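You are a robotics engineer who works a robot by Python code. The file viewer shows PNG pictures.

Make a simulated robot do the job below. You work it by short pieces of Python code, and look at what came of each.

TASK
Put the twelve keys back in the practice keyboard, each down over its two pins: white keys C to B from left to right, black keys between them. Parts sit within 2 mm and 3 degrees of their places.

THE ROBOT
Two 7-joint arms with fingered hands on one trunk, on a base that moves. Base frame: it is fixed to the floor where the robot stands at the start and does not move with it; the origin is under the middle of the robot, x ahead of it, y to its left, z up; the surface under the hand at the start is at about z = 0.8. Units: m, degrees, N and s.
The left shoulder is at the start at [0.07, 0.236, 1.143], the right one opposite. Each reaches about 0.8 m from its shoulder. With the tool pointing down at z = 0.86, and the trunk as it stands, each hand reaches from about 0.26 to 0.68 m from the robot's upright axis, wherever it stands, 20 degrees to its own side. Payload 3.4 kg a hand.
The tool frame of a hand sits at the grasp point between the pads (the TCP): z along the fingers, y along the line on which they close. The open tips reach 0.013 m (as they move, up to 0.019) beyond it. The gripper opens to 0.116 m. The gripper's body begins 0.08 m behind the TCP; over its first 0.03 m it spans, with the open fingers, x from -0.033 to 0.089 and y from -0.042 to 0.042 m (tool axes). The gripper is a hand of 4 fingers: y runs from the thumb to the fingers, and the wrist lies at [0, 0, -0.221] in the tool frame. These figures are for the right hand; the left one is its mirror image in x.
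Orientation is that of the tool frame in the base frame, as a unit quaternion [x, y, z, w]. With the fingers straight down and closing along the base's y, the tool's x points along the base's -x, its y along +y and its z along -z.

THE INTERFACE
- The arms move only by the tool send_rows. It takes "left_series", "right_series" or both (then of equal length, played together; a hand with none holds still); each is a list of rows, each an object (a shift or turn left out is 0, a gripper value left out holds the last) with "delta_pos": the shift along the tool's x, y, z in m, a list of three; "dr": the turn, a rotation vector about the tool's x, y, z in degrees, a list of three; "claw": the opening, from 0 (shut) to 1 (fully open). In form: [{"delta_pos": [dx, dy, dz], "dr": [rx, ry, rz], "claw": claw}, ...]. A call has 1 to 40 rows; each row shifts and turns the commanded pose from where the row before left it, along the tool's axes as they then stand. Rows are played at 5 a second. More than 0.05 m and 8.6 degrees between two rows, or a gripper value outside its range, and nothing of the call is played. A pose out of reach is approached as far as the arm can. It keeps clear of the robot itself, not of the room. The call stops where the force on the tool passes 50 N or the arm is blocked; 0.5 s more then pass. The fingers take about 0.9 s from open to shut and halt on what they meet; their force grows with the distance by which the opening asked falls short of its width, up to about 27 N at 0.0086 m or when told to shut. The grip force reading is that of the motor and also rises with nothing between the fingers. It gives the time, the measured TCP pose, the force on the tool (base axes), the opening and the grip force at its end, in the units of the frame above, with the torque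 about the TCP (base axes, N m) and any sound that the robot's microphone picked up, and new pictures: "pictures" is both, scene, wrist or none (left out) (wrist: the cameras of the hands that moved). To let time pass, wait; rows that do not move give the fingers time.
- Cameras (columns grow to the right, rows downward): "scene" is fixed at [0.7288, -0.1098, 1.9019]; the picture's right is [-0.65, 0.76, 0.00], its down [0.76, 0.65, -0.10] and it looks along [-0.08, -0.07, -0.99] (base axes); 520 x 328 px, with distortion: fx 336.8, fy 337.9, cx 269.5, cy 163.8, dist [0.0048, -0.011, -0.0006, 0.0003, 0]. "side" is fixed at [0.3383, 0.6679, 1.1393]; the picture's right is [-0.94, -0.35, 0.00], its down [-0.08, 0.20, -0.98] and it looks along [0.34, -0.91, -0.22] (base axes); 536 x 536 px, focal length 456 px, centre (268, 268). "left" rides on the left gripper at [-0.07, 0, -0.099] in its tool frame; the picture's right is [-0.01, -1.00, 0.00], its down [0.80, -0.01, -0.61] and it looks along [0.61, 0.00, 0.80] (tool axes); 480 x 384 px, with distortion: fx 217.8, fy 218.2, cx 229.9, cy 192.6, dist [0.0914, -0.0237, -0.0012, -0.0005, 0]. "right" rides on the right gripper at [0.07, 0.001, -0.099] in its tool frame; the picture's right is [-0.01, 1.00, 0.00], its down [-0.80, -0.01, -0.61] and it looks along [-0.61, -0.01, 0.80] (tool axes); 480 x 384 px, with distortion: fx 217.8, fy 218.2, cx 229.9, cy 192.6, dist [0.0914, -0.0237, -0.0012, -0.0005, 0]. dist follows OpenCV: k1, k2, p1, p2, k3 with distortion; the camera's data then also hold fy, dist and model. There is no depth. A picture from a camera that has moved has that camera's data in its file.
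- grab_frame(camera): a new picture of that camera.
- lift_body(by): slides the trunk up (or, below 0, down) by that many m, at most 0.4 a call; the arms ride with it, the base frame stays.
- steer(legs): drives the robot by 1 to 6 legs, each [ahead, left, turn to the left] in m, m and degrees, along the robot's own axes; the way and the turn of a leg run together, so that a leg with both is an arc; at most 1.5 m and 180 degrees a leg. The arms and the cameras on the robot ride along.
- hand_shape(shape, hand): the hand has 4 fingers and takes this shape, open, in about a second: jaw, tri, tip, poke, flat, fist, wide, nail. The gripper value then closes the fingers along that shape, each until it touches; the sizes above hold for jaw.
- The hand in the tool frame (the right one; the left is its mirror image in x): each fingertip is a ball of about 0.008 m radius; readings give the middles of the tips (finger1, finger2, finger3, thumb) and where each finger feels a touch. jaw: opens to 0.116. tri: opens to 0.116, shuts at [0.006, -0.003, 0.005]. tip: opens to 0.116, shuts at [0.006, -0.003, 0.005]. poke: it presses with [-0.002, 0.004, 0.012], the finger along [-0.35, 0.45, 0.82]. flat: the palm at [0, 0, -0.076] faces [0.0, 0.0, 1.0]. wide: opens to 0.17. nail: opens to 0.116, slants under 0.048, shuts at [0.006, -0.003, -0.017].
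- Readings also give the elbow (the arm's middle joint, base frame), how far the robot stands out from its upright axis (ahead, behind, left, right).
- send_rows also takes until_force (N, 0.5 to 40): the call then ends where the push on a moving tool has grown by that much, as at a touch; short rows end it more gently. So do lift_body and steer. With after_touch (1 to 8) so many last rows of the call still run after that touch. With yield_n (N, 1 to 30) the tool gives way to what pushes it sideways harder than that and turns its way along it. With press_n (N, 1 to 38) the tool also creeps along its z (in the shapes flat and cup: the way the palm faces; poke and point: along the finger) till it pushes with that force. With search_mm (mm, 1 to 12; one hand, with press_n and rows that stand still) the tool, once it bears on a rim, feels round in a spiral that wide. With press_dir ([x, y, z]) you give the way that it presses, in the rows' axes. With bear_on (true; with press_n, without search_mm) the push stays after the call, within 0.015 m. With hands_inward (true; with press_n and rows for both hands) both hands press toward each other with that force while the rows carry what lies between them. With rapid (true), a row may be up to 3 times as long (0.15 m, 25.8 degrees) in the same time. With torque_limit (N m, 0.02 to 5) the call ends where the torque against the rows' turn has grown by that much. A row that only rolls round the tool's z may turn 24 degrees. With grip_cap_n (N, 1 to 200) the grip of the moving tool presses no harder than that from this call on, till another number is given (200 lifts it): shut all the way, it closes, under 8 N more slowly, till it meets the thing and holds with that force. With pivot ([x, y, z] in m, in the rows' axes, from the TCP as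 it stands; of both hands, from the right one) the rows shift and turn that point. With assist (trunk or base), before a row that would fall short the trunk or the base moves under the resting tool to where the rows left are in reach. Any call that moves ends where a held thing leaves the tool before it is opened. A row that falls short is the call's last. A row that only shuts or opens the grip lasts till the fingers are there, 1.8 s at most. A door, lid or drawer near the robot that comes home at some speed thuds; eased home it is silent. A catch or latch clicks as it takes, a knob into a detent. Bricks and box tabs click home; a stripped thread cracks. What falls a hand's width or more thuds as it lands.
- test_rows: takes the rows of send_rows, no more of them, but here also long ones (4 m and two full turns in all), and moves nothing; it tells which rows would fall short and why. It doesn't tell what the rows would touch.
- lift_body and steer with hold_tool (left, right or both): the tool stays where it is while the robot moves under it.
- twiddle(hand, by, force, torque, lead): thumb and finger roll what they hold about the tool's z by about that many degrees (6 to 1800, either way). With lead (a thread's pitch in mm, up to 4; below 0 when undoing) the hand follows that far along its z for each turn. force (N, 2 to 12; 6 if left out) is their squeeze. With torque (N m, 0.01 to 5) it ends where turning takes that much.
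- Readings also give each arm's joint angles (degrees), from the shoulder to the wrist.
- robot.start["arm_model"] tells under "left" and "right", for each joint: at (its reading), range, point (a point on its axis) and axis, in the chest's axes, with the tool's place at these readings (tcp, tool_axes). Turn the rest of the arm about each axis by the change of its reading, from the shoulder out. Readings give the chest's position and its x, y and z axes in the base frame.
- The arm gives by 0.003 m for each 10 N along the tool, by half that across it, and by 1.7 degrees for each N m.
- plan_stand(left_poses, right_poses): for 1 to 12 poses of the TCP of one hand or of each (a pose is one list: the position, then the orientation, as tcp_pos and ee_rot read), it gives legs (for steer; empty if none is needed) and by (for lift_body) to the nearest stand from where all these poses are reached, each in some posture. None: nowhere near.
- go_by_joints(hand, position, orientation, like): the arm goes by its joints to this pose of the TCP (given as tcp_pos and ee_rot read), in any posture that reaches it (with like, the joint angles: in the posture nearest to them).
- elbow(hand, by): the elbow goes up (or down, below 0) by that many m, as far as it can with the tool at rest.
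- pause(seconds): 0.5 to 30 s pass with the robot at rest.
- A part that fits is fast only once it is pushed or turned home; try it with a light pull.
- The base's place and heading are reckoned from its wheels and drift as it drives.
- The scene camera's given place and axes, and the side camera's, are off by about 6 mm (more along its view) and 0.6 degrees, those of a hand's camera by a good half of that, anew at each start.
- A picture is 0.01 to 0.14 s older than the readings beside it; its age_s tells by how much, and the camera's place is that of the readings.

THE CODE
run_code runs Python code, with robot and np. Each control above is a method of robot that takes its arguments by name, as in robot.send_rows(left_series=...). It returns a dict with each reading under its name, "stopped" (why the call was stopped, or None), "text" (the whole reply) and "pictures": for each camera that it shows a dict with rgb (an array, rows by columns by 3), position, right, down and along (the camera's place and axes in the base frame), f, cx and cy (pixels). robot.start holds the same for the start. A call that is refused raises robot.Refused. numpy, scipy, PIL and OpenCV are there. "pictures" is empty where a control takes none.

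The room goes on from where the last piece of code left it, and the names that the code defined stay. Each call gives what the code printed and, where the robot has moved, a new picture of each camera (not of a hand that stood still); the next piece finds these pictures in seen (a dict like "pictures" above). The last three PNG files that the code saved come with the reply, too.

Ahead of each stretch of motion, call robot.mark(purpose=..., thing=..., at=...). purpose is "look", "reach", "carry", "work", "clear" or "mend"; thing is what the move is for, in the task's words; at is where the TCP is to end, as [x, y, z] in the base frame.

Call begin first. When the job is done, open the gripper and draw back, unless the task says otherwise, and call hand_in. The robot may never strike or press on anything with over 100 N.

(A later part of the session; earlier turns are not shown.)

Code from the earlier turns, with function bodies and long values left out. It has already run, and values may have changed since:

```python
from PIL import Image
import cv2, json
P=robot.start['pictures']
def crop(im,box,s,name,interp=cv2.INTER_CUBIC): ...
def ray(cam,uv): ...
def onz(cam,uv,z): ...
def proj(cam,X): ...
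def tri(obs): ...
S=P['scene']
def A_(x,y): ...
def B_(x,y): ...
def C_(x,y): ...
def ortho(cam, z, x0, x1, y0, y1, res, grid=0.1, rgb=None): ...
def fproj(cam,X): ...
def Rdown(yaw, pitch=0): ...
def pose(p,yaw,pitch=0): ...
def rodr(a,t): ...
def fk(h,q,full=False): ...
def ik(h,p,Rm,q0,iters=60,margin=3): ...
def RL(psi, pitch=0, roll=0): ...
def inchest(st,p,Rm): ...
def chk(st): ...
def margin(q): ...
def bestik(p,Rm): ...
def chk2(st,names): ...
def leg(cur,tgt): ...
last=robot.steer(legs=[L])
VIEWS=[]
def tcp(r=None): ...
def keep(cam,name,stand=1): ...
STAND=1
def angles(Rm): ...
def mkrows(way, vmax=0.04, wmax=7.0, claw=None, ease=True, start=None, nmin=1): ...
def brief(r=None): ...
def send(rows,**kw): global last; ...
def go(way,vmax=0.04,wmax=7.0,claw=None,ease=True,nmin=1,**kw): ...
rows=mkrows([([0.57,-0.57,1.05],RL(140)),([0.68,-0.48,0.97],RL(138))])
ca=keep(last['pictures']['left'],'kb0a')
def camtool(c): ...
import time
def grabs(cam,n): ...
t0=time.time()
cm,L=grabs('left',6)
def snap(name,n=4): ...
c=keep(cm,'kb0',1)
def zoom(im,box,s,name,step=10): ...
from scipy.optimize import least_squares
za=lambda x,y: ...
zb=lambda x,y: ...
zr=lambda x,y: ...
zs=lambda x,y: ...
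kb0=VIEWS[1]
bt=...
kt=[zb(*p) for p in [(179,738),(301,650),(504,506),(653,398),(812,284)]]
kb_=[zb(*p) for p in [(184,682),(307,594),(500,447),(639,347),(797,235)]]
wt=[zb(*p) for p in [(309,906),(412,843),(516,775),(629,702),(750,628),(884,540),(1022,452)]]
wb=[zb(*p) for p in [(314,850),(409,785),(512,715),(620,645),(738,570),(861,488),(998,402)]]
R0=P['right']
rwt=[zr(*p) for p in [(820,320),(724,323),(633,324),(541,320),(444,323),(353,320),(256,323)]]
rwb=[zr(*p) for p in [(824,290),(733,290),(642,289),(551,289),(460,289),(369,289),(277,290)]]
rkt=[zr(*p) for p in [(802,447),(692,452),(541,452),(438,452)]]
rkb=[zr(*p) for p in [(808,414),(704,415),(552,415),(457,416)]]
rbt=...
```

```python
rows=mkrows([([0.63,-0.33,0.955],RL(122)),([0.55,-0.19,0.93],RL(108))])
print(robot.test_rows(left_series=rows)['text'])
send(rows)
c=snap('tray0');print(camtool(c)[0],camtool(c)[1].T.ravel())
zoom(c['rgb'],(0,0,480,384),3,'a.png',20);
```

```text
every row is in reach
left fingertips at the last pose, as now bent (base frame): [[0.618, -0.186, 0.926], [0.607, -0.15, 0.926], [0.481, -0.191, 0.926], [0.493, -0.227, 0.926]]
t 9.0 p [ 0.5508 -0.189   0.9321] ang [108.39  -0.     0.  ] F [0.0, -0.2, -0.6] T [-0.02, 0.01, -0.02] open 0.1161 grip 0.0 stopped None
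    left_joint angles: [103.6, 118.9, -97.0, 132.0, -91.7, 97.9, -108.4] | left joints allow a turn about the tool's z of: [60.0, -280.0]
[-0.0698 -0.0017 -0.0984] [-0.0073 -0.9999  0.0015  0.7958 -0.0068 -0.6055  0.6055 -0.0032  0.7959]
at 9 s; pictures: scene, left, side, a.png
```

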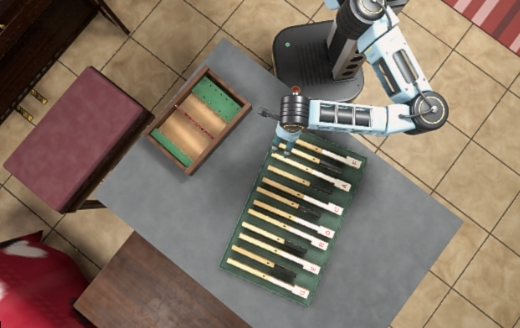

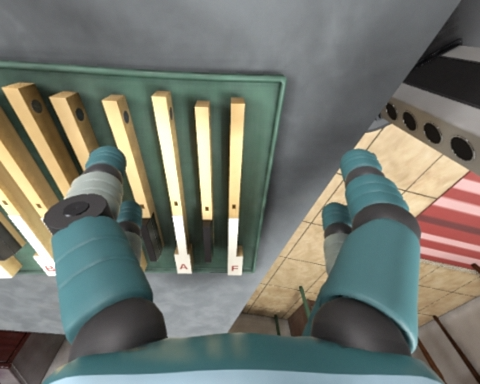

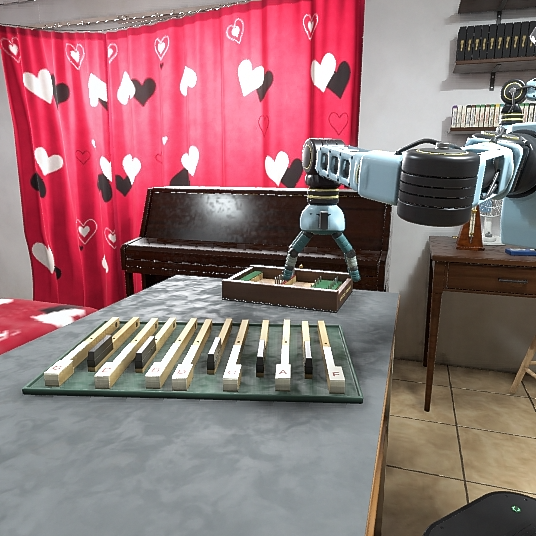

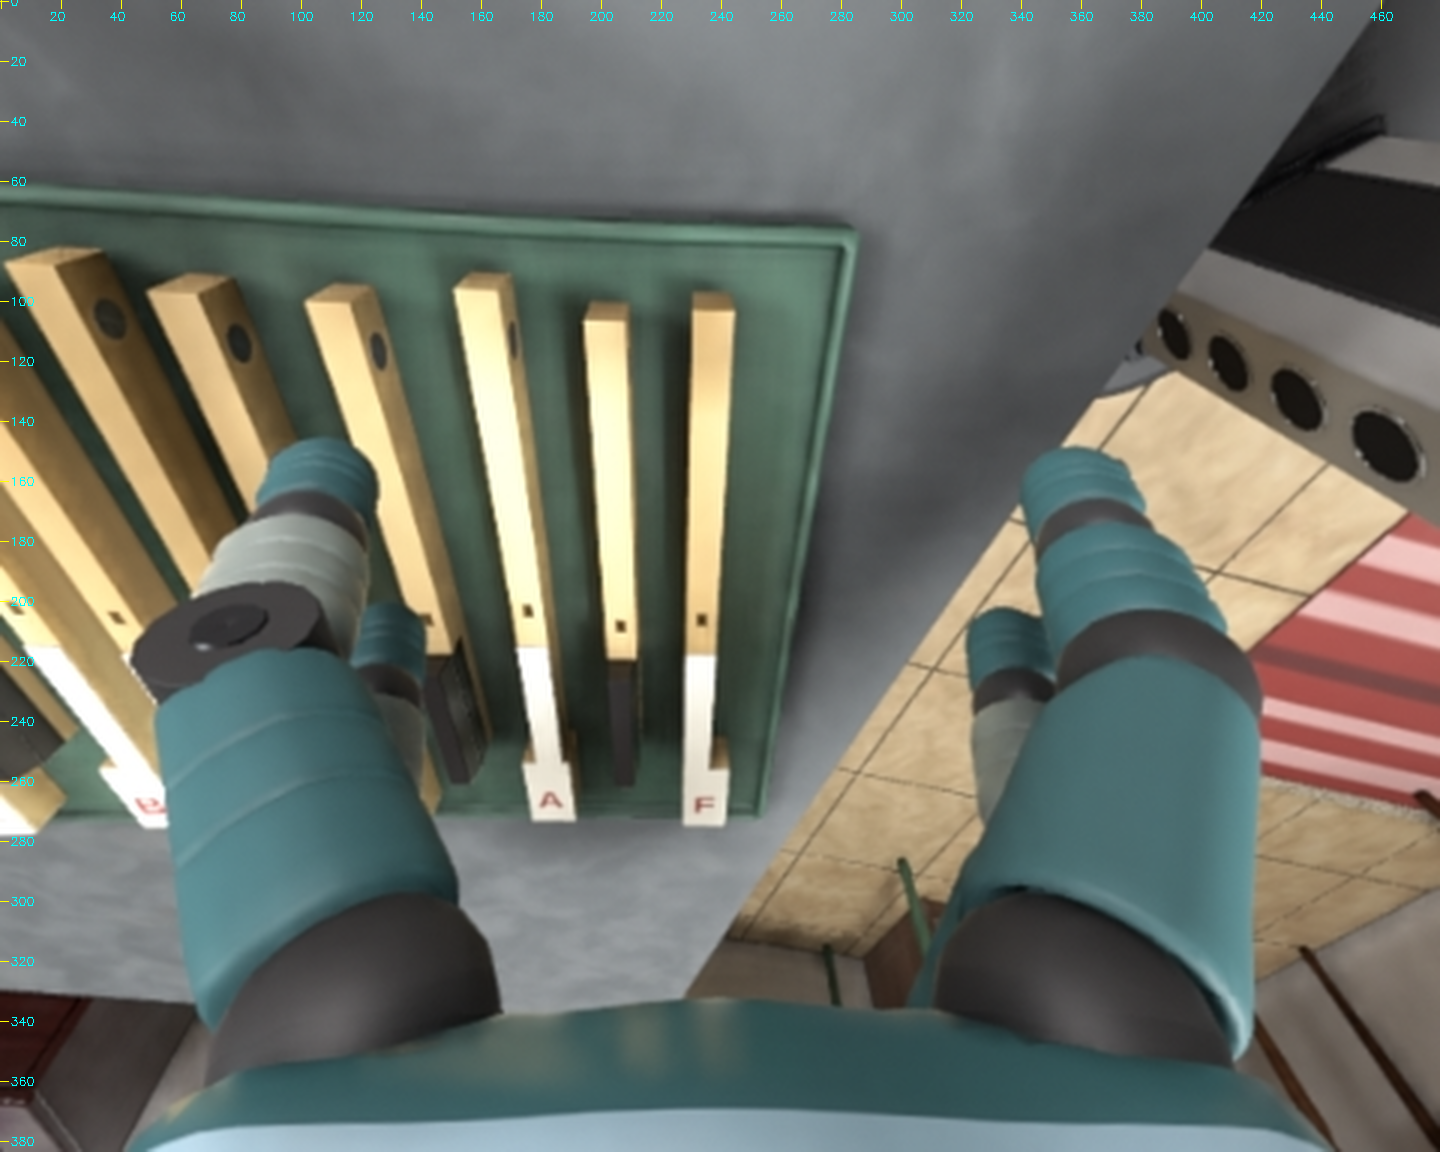

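```python
t0v=VIEWS[-1]
zoom(t0v['rgb'],(160,190,260,285),12,'a.png',5);zoom(t0v['rgb'],(140,80,260,130),10,'b.png',5)
for z in (0.826,):
    print('F hole',onz(t0v,[(233.4,206.1)],z),'b1',onz(t0v,[(206.5,208.2)],z),'A',onz(t0v,[(175.5,202.9)],z))
    print('tail',onz(t0v,[(230.5,102.7),(244.3,102.9)],z),'white',onz(t0v,[(228.5,217.5),(238,217.7)],z),'head',onz(t0v,[(227.3,274.5),(241.2,274.5),(242,255.5)],z))
```

```text
F hole [[ 0.5105 -0.09    0.826 ]] b1 [[ 0.541  -0.0759  0.826 ]] A [[ 0.5789 -0.0721  0.826 ]]
tail [[ 0.5531 -0.2033  0.826 ]
 [ 0.5414 -0.2071  0.826 ]] white [[ 0.51   -0.0697  0.826 ]
 [ 0.4983 -0.0733  0.826 ]] head [[ 0.4714  0.0511  0.826 ]
 [ 0.4501  0.0437  0.826 ]
 [ 0.466  -0.0024  0.826 ]]
at 9 s; pictures: a.png, b.png
```

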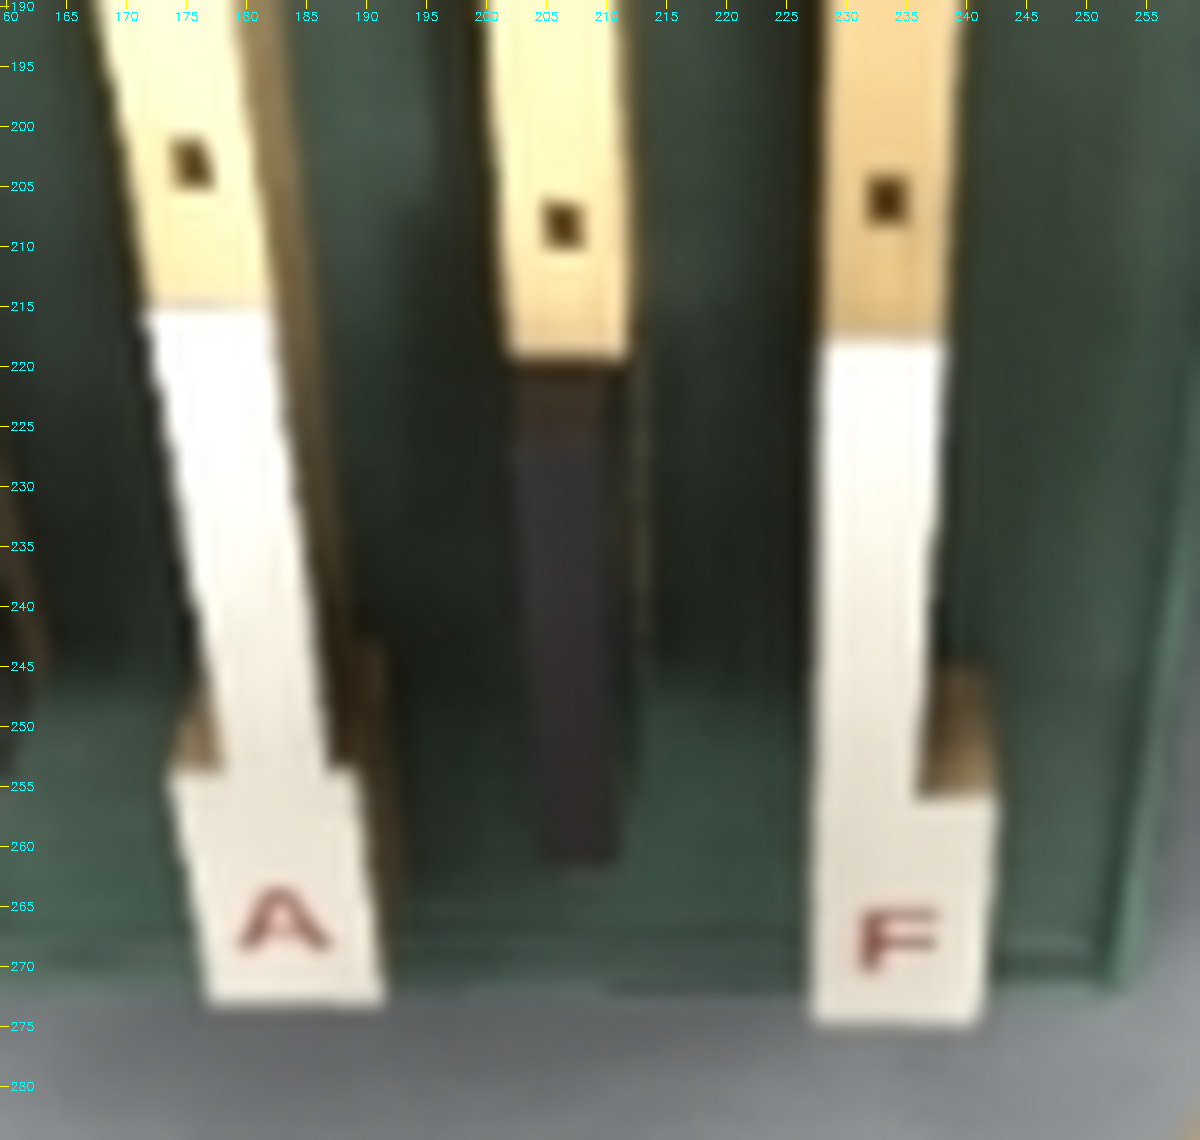

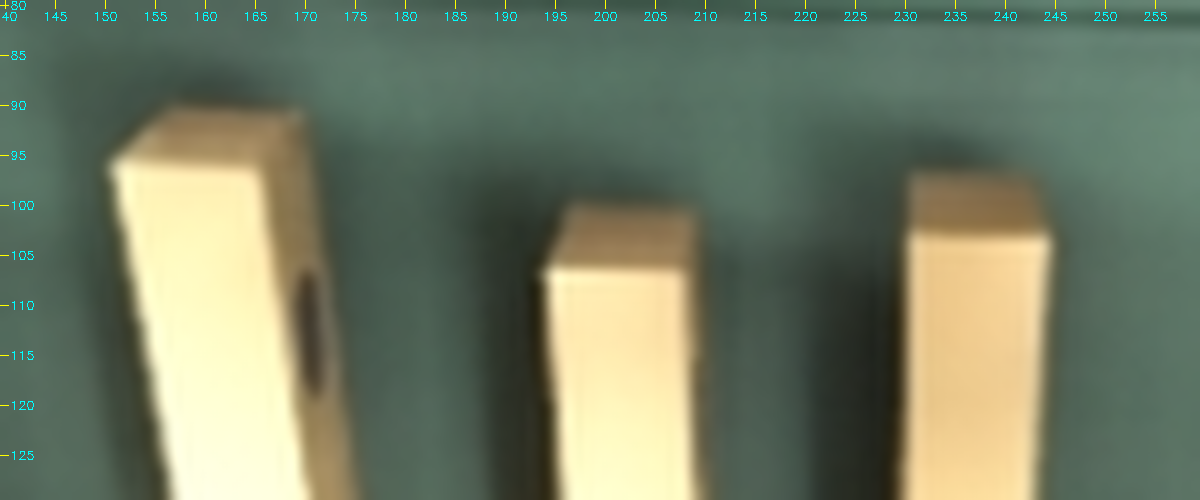

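```python
robot.mark(purpose='reach',thing='white key F',at=[0.5105,-0.09,0.827])
go([([0.518,-0.112,0.89],RL(107.7)),([0.5105,-0.090,0.858],RL(107.7))],vmax=0.03,claw=0.2)
c=snap('preF');print(camtool(c)[0],camtool(c)[1].T.ravel(),last['left_fingertips'])
zoom(c['rgb'],(0,0,480,384),3,'a.png',20)
sd,_=grabs('side',4);zoom(sd['rgb'],(270,240,400,400),8,'b.png',10);
```

```text
t 11.9 p [ 0.5102 -0.0896  0.8565] ang [107.41  -0.12   0.23] F [-0.4, -0.7, -0.6] T [0.02, -0.01, -0.02] open 0.0217 grip 0.0 stopped None
    left_joint angles: [98.2, 140.9, -106.6, 131.8, -102.3, 86.1, -130.6] | left joints allow a turn about the tool's z of: [40.0, -300.0]
[-0.0707 -0.0004 -0.0977] [-0.0074 -1.     -0.002   0.7941 -0.0046 -0.6078  0.6078 -0.0062  0.7941] [[-0.0185, 0.0187, 0.0051], [0.0193, 0.0195, 0.0053], [0.0196, -0.0189, 0.004], [-0.0188, -0.0202, 0.005]]
at 12 s; pictures: scene, left, side, a.png, b.png
```

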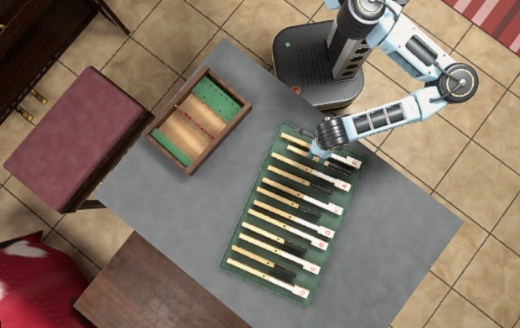

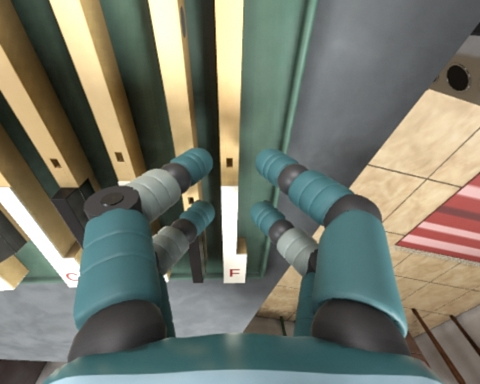

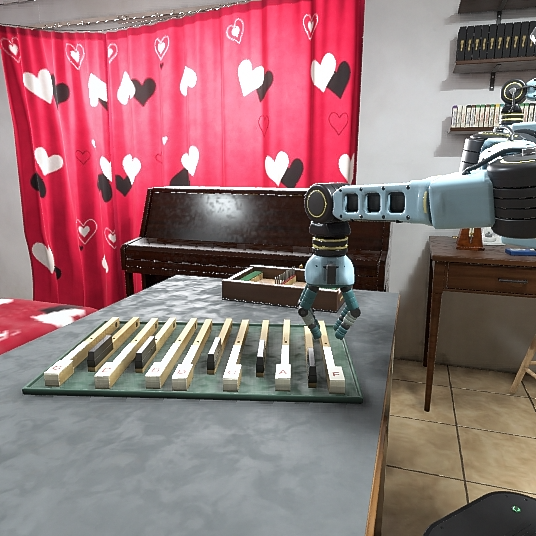

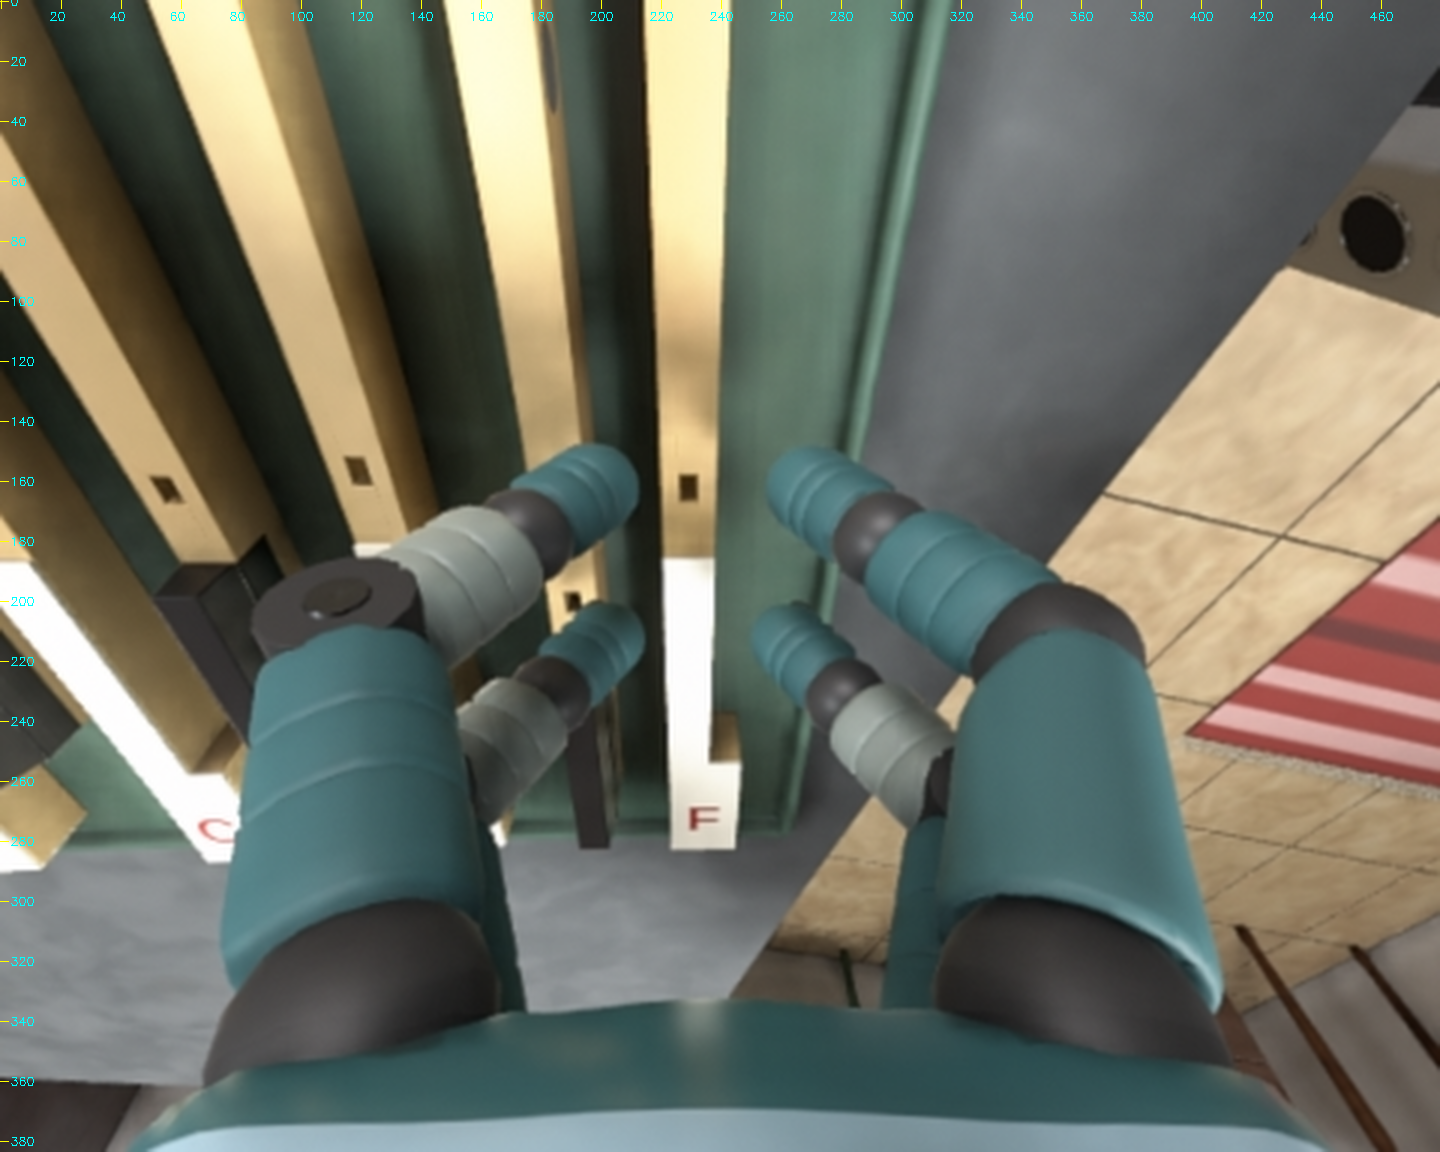

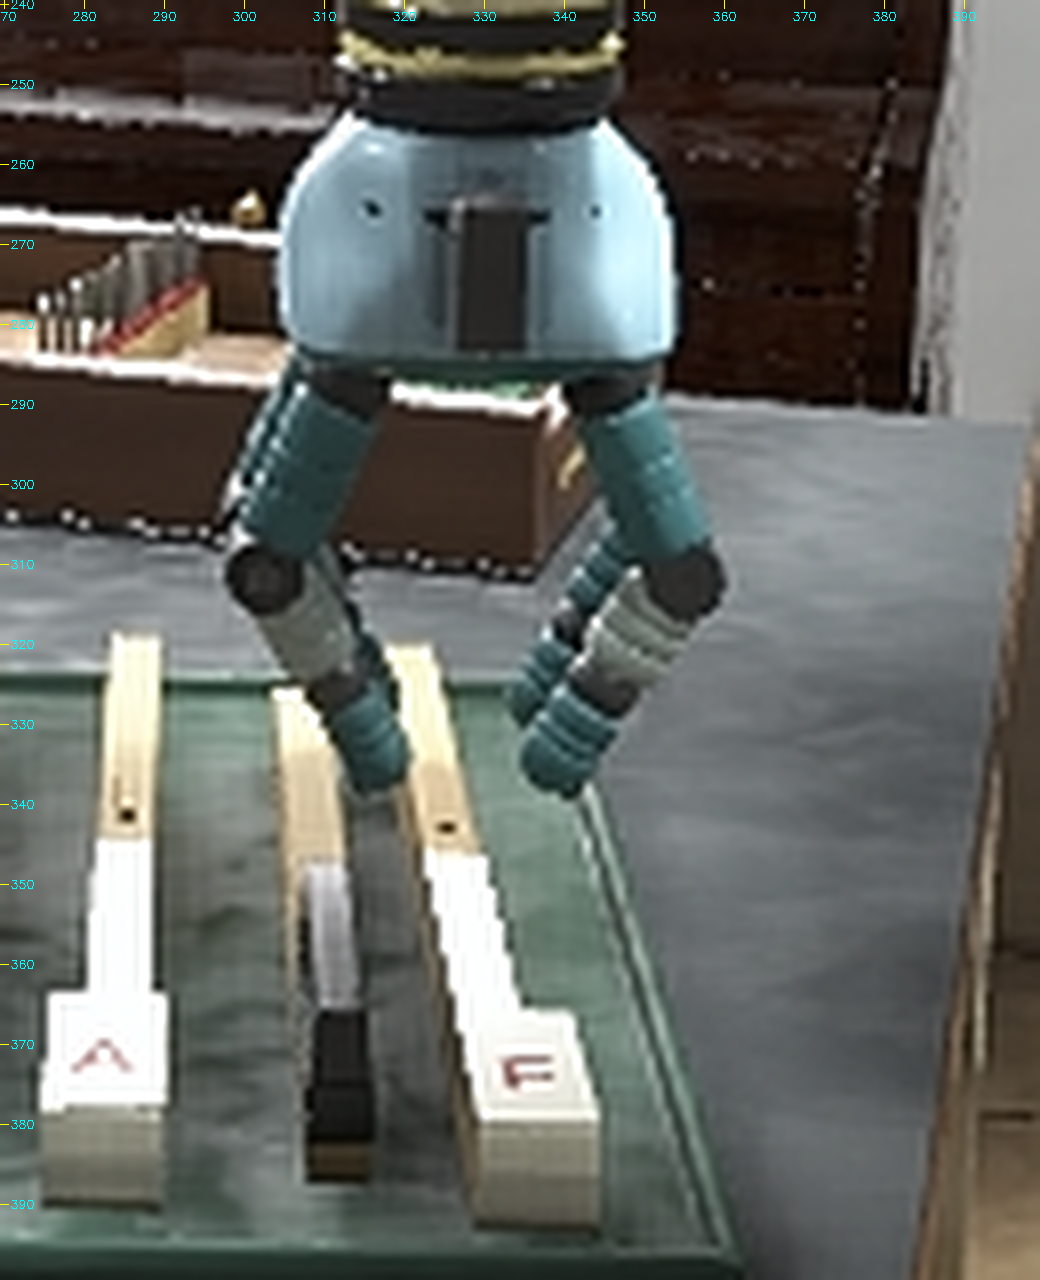

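```python
v1=VIEWS[-1]
print(last['text'])
def blob(im,uv,r=5,dark=True):
    g=im.astype(float).mean(2);u,v=uv
    for it in range(3):
        x0,y0=int(round(u)),int(round(v));w=g[y0-r:y0+r+1,x0-r:x0+r+1]
        bg=np.percentile(w,70 if dark else 30);d=(bg-w) if dark else (w-bg)
        m=d>0.35*d[r-1:r+2,r-1:r+2].max()
        from scipy.ndimage import label,binary_dilation
        lb,_=label(m);k=lb[r,r] if lb[r,r] else lb[r-1:r+2,r-1:r+2].max()
        m=binary_dilation(lb==k);d=np.clip(d,0,None)*m
        Y,X=np.mgrid[-r:r+1,-r:r+1];u=x0+(d*X).sum()/d.sum();v=y0+(d*Y).sum()/d.sum()
    return np.array([u,v])
for nm,a,b in [('F',(233.4,206),(229,162)),('A',(175.5,203),(119,156.5)),('b2',(142,206),(55,163)),('b1',(206.5,208),(190.5,200))]:
    ua=blob(t0v['rgb'],a,4);ub=blob(v1['rgb'],b,6)
    print(nm,ua,ub,tri([(t0v,ua),(v1,ub)]),onz(t0v,ua,0.826),onz(v1,ub,0.826))
print('F head',tri([(t0v,(227.3,274.6)),(v1,(223,282.5))]),tri([(t0v,(241.2,274.8)),(v1,(244.8,282.5))]))
print('b2 top rear',tri([(t0v,(150.3,225)),(v1,(66,199))]))
zoom(v1['rgb'],(150,130,290,300),7,'a.png',10)
sc,_=grabs('scene',4);zoom(np.hstack([S['rgb'][110:220,260:380],sc['rgb'][110:220,260:380]]),(0,0,240,110),6,'b.png',20);
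```

```text
clock: 11.9
left_tcp_pos: [0.5102, -0.0896, 0.8565]
left_ee_rot: [0.592, 0.806, -0.001, -0.002]
left_ft_force: [-0.4, -0.7, -0.6]
left_ft_torque: [0.02, -0.01, -0.02]
left_opening: 0.0217
left_grip_force: 0.0
left_shape: jaw
left_fingertips: [[-0.0185, 0.0187, 0.0051], [0.0193, 0.0195, 0.0053], [0.0196, -0.0189, 0.004], [-0.0188, -0.0202, 0.005]]
left_joint angles: [98.2, 140.9, -106.6, 131.8, -102.3, 86.1, -130.6]
left_elbow: [0.2388, 0.0448, 1.1053]
right_tcp_pos: [0.1697, -0.8309, 1.1157]
right_ee_rot: [0.341, 0.94, 0.001, -0.001]
right_ft_force: [-0.6, 0.2, 0.8]
right_ft_torque: [-0.04, 0.02, 0.01]
right_opening: 0.1158
right_grip_force: 0.0
right_shape: jaw
right_fingertips: [[0.0188, 0.0658, 0.0054], [-0.0186, 0.0658, 0.0055], [-0.0191, -0.0655, 0.0055], [0.0199, -0.0662, 0.005]]
right_joint angles: [-3.5, 136.6, 19.6, 110.8, -42.0, 84.4, 118.3]
right_elbow: [-0.1246, -0.7501, 1.3445]
left joints allow a turn about the tool's z of: [40.0, -300.0]
trunk travel left (down, up): [-0.65, 0.29]
robot x, y, heading: [0.0577, -0.3595, -39.8]
stands out: [0.435, 0.263, 0.562, 0.493]
chest position: [0.0588, -0.3619, 1.1419]
chest axes: [[0.7678, -0.6407, -0.0007], [0.6407, 0.7678, -0.0005], [0.0009, -0.0001, 1.0]]
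F [233.515  206.2754] [228.9879 162.3005] (array([ 0.5078, -0.0837,  0.8184]), [array([ 0.2, -0. ]), array([-0.3,  0.1])]) [[ 0.5102 -0.0898  0.826 ]] [[ 0.5089 -0.0879  0.826 ]]
A [175.45  203.246] [118.9506 156.4677] (array([ 0.5791, -0.0667,  0.8209]), [array([-0.1,  0.1]), array([ 0.2, -0.2])]) [[ 0.5788 -0.0715  0.826 ]] [[ 0.5774 -0.0701  0.826 ]]
b2 [137.256  207.4495] [ 55.1225 162.5841] (array([ 0.623 , -0.0418,  0.8152]), [array([ 1. , -1.3]), array([-2. ,  2.2])]) [[ 0.6213 -0.0501  0.826 ]] [[ 0.6145 -0.0529  0.826 ]]
b1 [206.4704 208.3112] [193.8908 203.7279] (array([0.5116, 0.1112, 0.6305]), [array([-1.3,  4.3]), array([ 1.7, -5.6])]) [[ 0.541  -0.0757  0.826 ]] [[ 0.5236 -0.0452  0.826 ]]
F head (array([0.4746, 0.0403, 0.8336]), [array([0.2, 0.2]), array([-0.3, -0.3])]) (array([0.4594, 0.02  , 0.8426]), [array([ 0.2, -0. ]), array([-0.3,  0. ])])
b2 top rear (array([ 0.6005, -0.0418,  0.843 ]), [array([-0.3,  0.8]), array([ 0.9, -1.6])])
at 12 s; pictures: a.png, b.png
```

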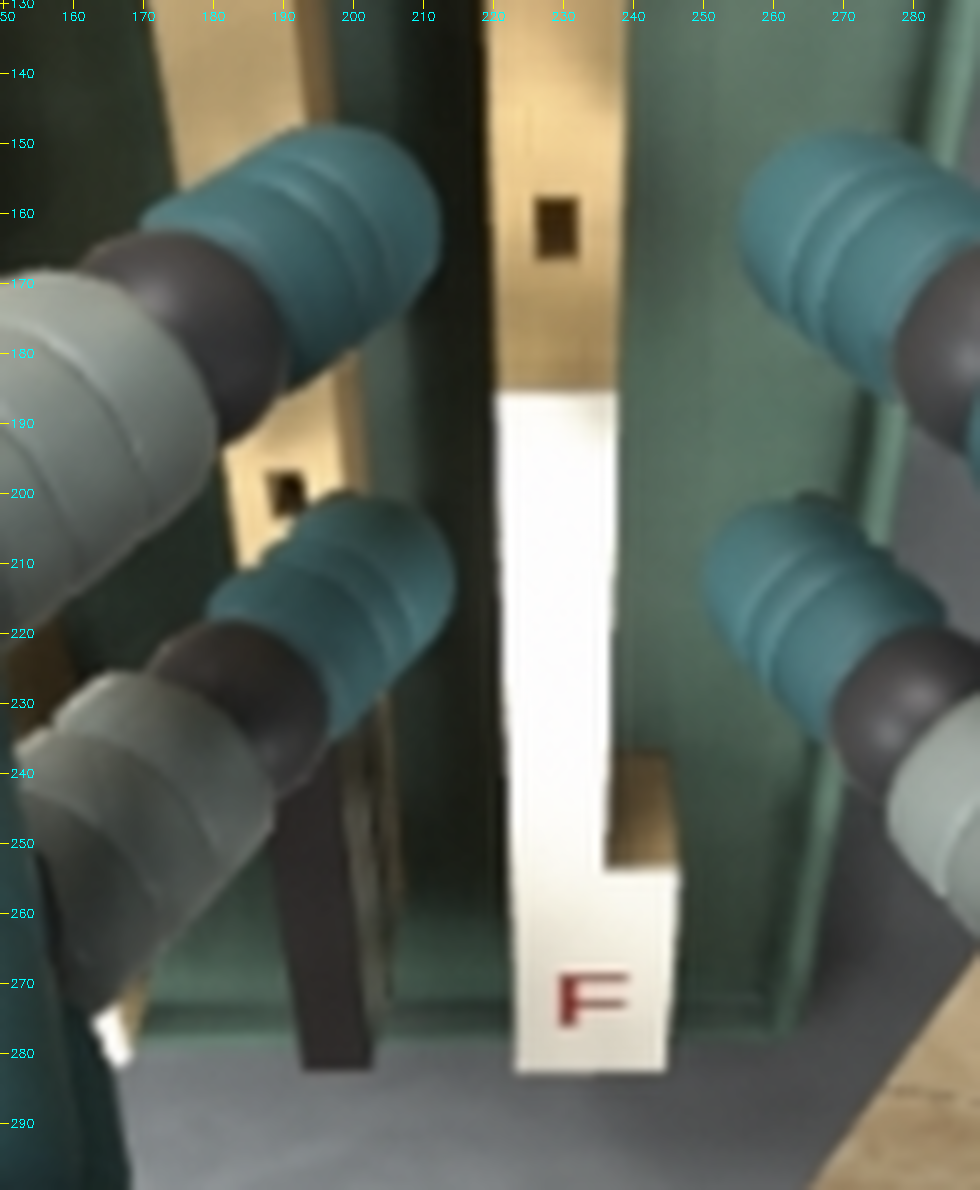

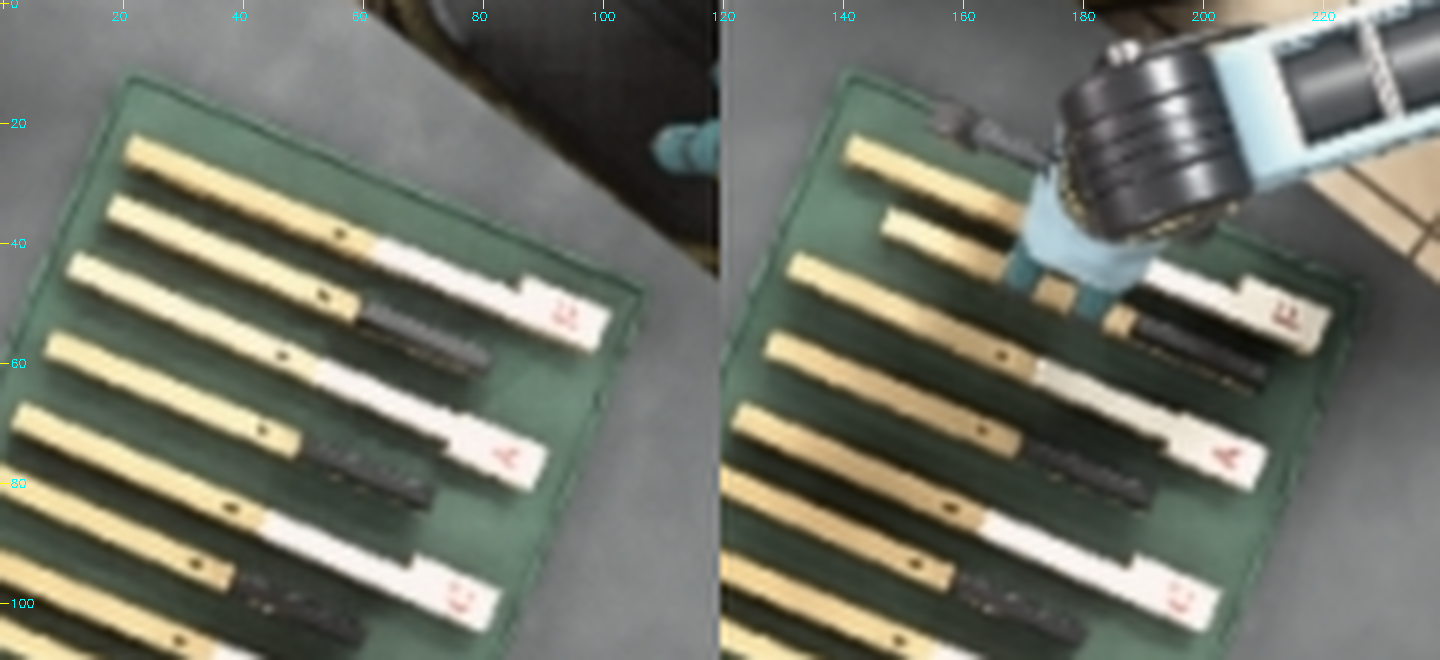

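```python
from scipy.ndimage import map_coordinates, gaussian_filter
def norm_uv(cam,uv):
    uv=np.atleast_2d(np.array(uv,float))
    K=np.array([[cam['f'],0,cam['cx']],[0,cam.get('fy',cam['f']),cam['cy']],[0,0,1]])
    d=np.array(cam.get('dist',np.zeros(5)),float)
    n=cv2.undistortPointsIter(uv.reshape(-1,1,2),K,d,None,None,(3,50,1e-10)).reshape(-1,2)
    return np.c_[n,np.ones(len(n))]
def samp(im,uv,order=3):
    return np.stack([map_coordinates(im[...,k].astype(float),[uv[...,1],uv[...,0]],order=order,mode='nearest') for k in range(3)],-1)
def edgepts(im,uv,nrm,w=2.5,minc=6):
    # strongest colour step along the normals, sub-pixel
    s=np.arange(-w-1,w+1.01,0.25)
    pr=samp(im,uv[:,None,:]+s[None,:,None]*nrm[:,None,:])
    g=np.linalg.norm(pr[:,4:]-pr[:,:-4],axis=2);sc=s[2:-2]
    g2=g*np.exp(-0.5*(sc/(w*1.2))**2)
    k=g2.argmax(1);ok=(k>0)&(k<len(sc)-1);k=np.clip(k,1,len(sc)-2);i=np.arange(len(k))
    for _ in range(3):
        k=np.clip(k+(g[i,k+1]>g[i,k])*1-(g[i,k-1]>g[i,k])*1,1,len(sc)-2)
    a,b,c=g[i,k-1],g[i,k],g[i,k+1];den=a-2*b+c
    off=sc[k]+0.25*np.clip(0.5*(a-c)/np.where(np.abs(den)<1e-9,-1e-9,den),-1,1)
    ok&=(b>minc)&(b>=a)&(b>=c)
    return uv+off[:,None]*nrm,ok,b
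def ballpts(im,c,r,a0,a1,w=2.5):
    c=np.array(c,float)
    for it in range(3):
        a=np.radians(np.linspace(a0,a1,30));n=np.c_[np.cos(a),np.sin(a)]
        p,ok,b=edgepts(im,c+r*n,n,w);p=p[ok]
        s=least_squares(lambda x:np.linalg.norm(p-x[:2],axis=1)-x[2],np.r_[c,r],loss='soft_l1',f_scale=0.2);c=s.x[:2];r=s.x[2];w=1.5
    return p,c,r,np.std(s.fun)
BALL=[]
o=zoom(v1['rgb'],(170,135,300,240),10,None)
for c_,r_,a0,a1 in [((198.5,162),14,-110,50),((202.3,212.5),12.3,-110,45),((269.5,162.7),14,130,290),((262,213),12,135,270)]:
    p,c_,r_,e=ballpts(v1['rgb'],c_,r_,a0,a1);print(c_,r_,e);BALL.append(p)
    for q in p: cv2.circle(o,(int((q[0]-170+.5)*10),int((q[1]-135+.5)*10)),2,(255,0,0),-1)
Image.fromarray(o).save('a.png')
st1=VIEWS[0];zoom(st1['rgb'],(0,0,170,250),6,'b.png')
zoom(sd['rgb'],(30,305,370,405),5,'c.png',10);
```

```text
[197.0439 162.6356] 15.471439718543108 0.17932089980867325
[201.926  212.5368] 12.5668781045177 0.4479227778892044
[269.6814 162.8704] 14.871520069003102 0.3162183081745719
[260.6853 211.3971] 10.477098393217378 0.18525808759375345
at 12 s; pictures: a.png, b.png, c.png
```

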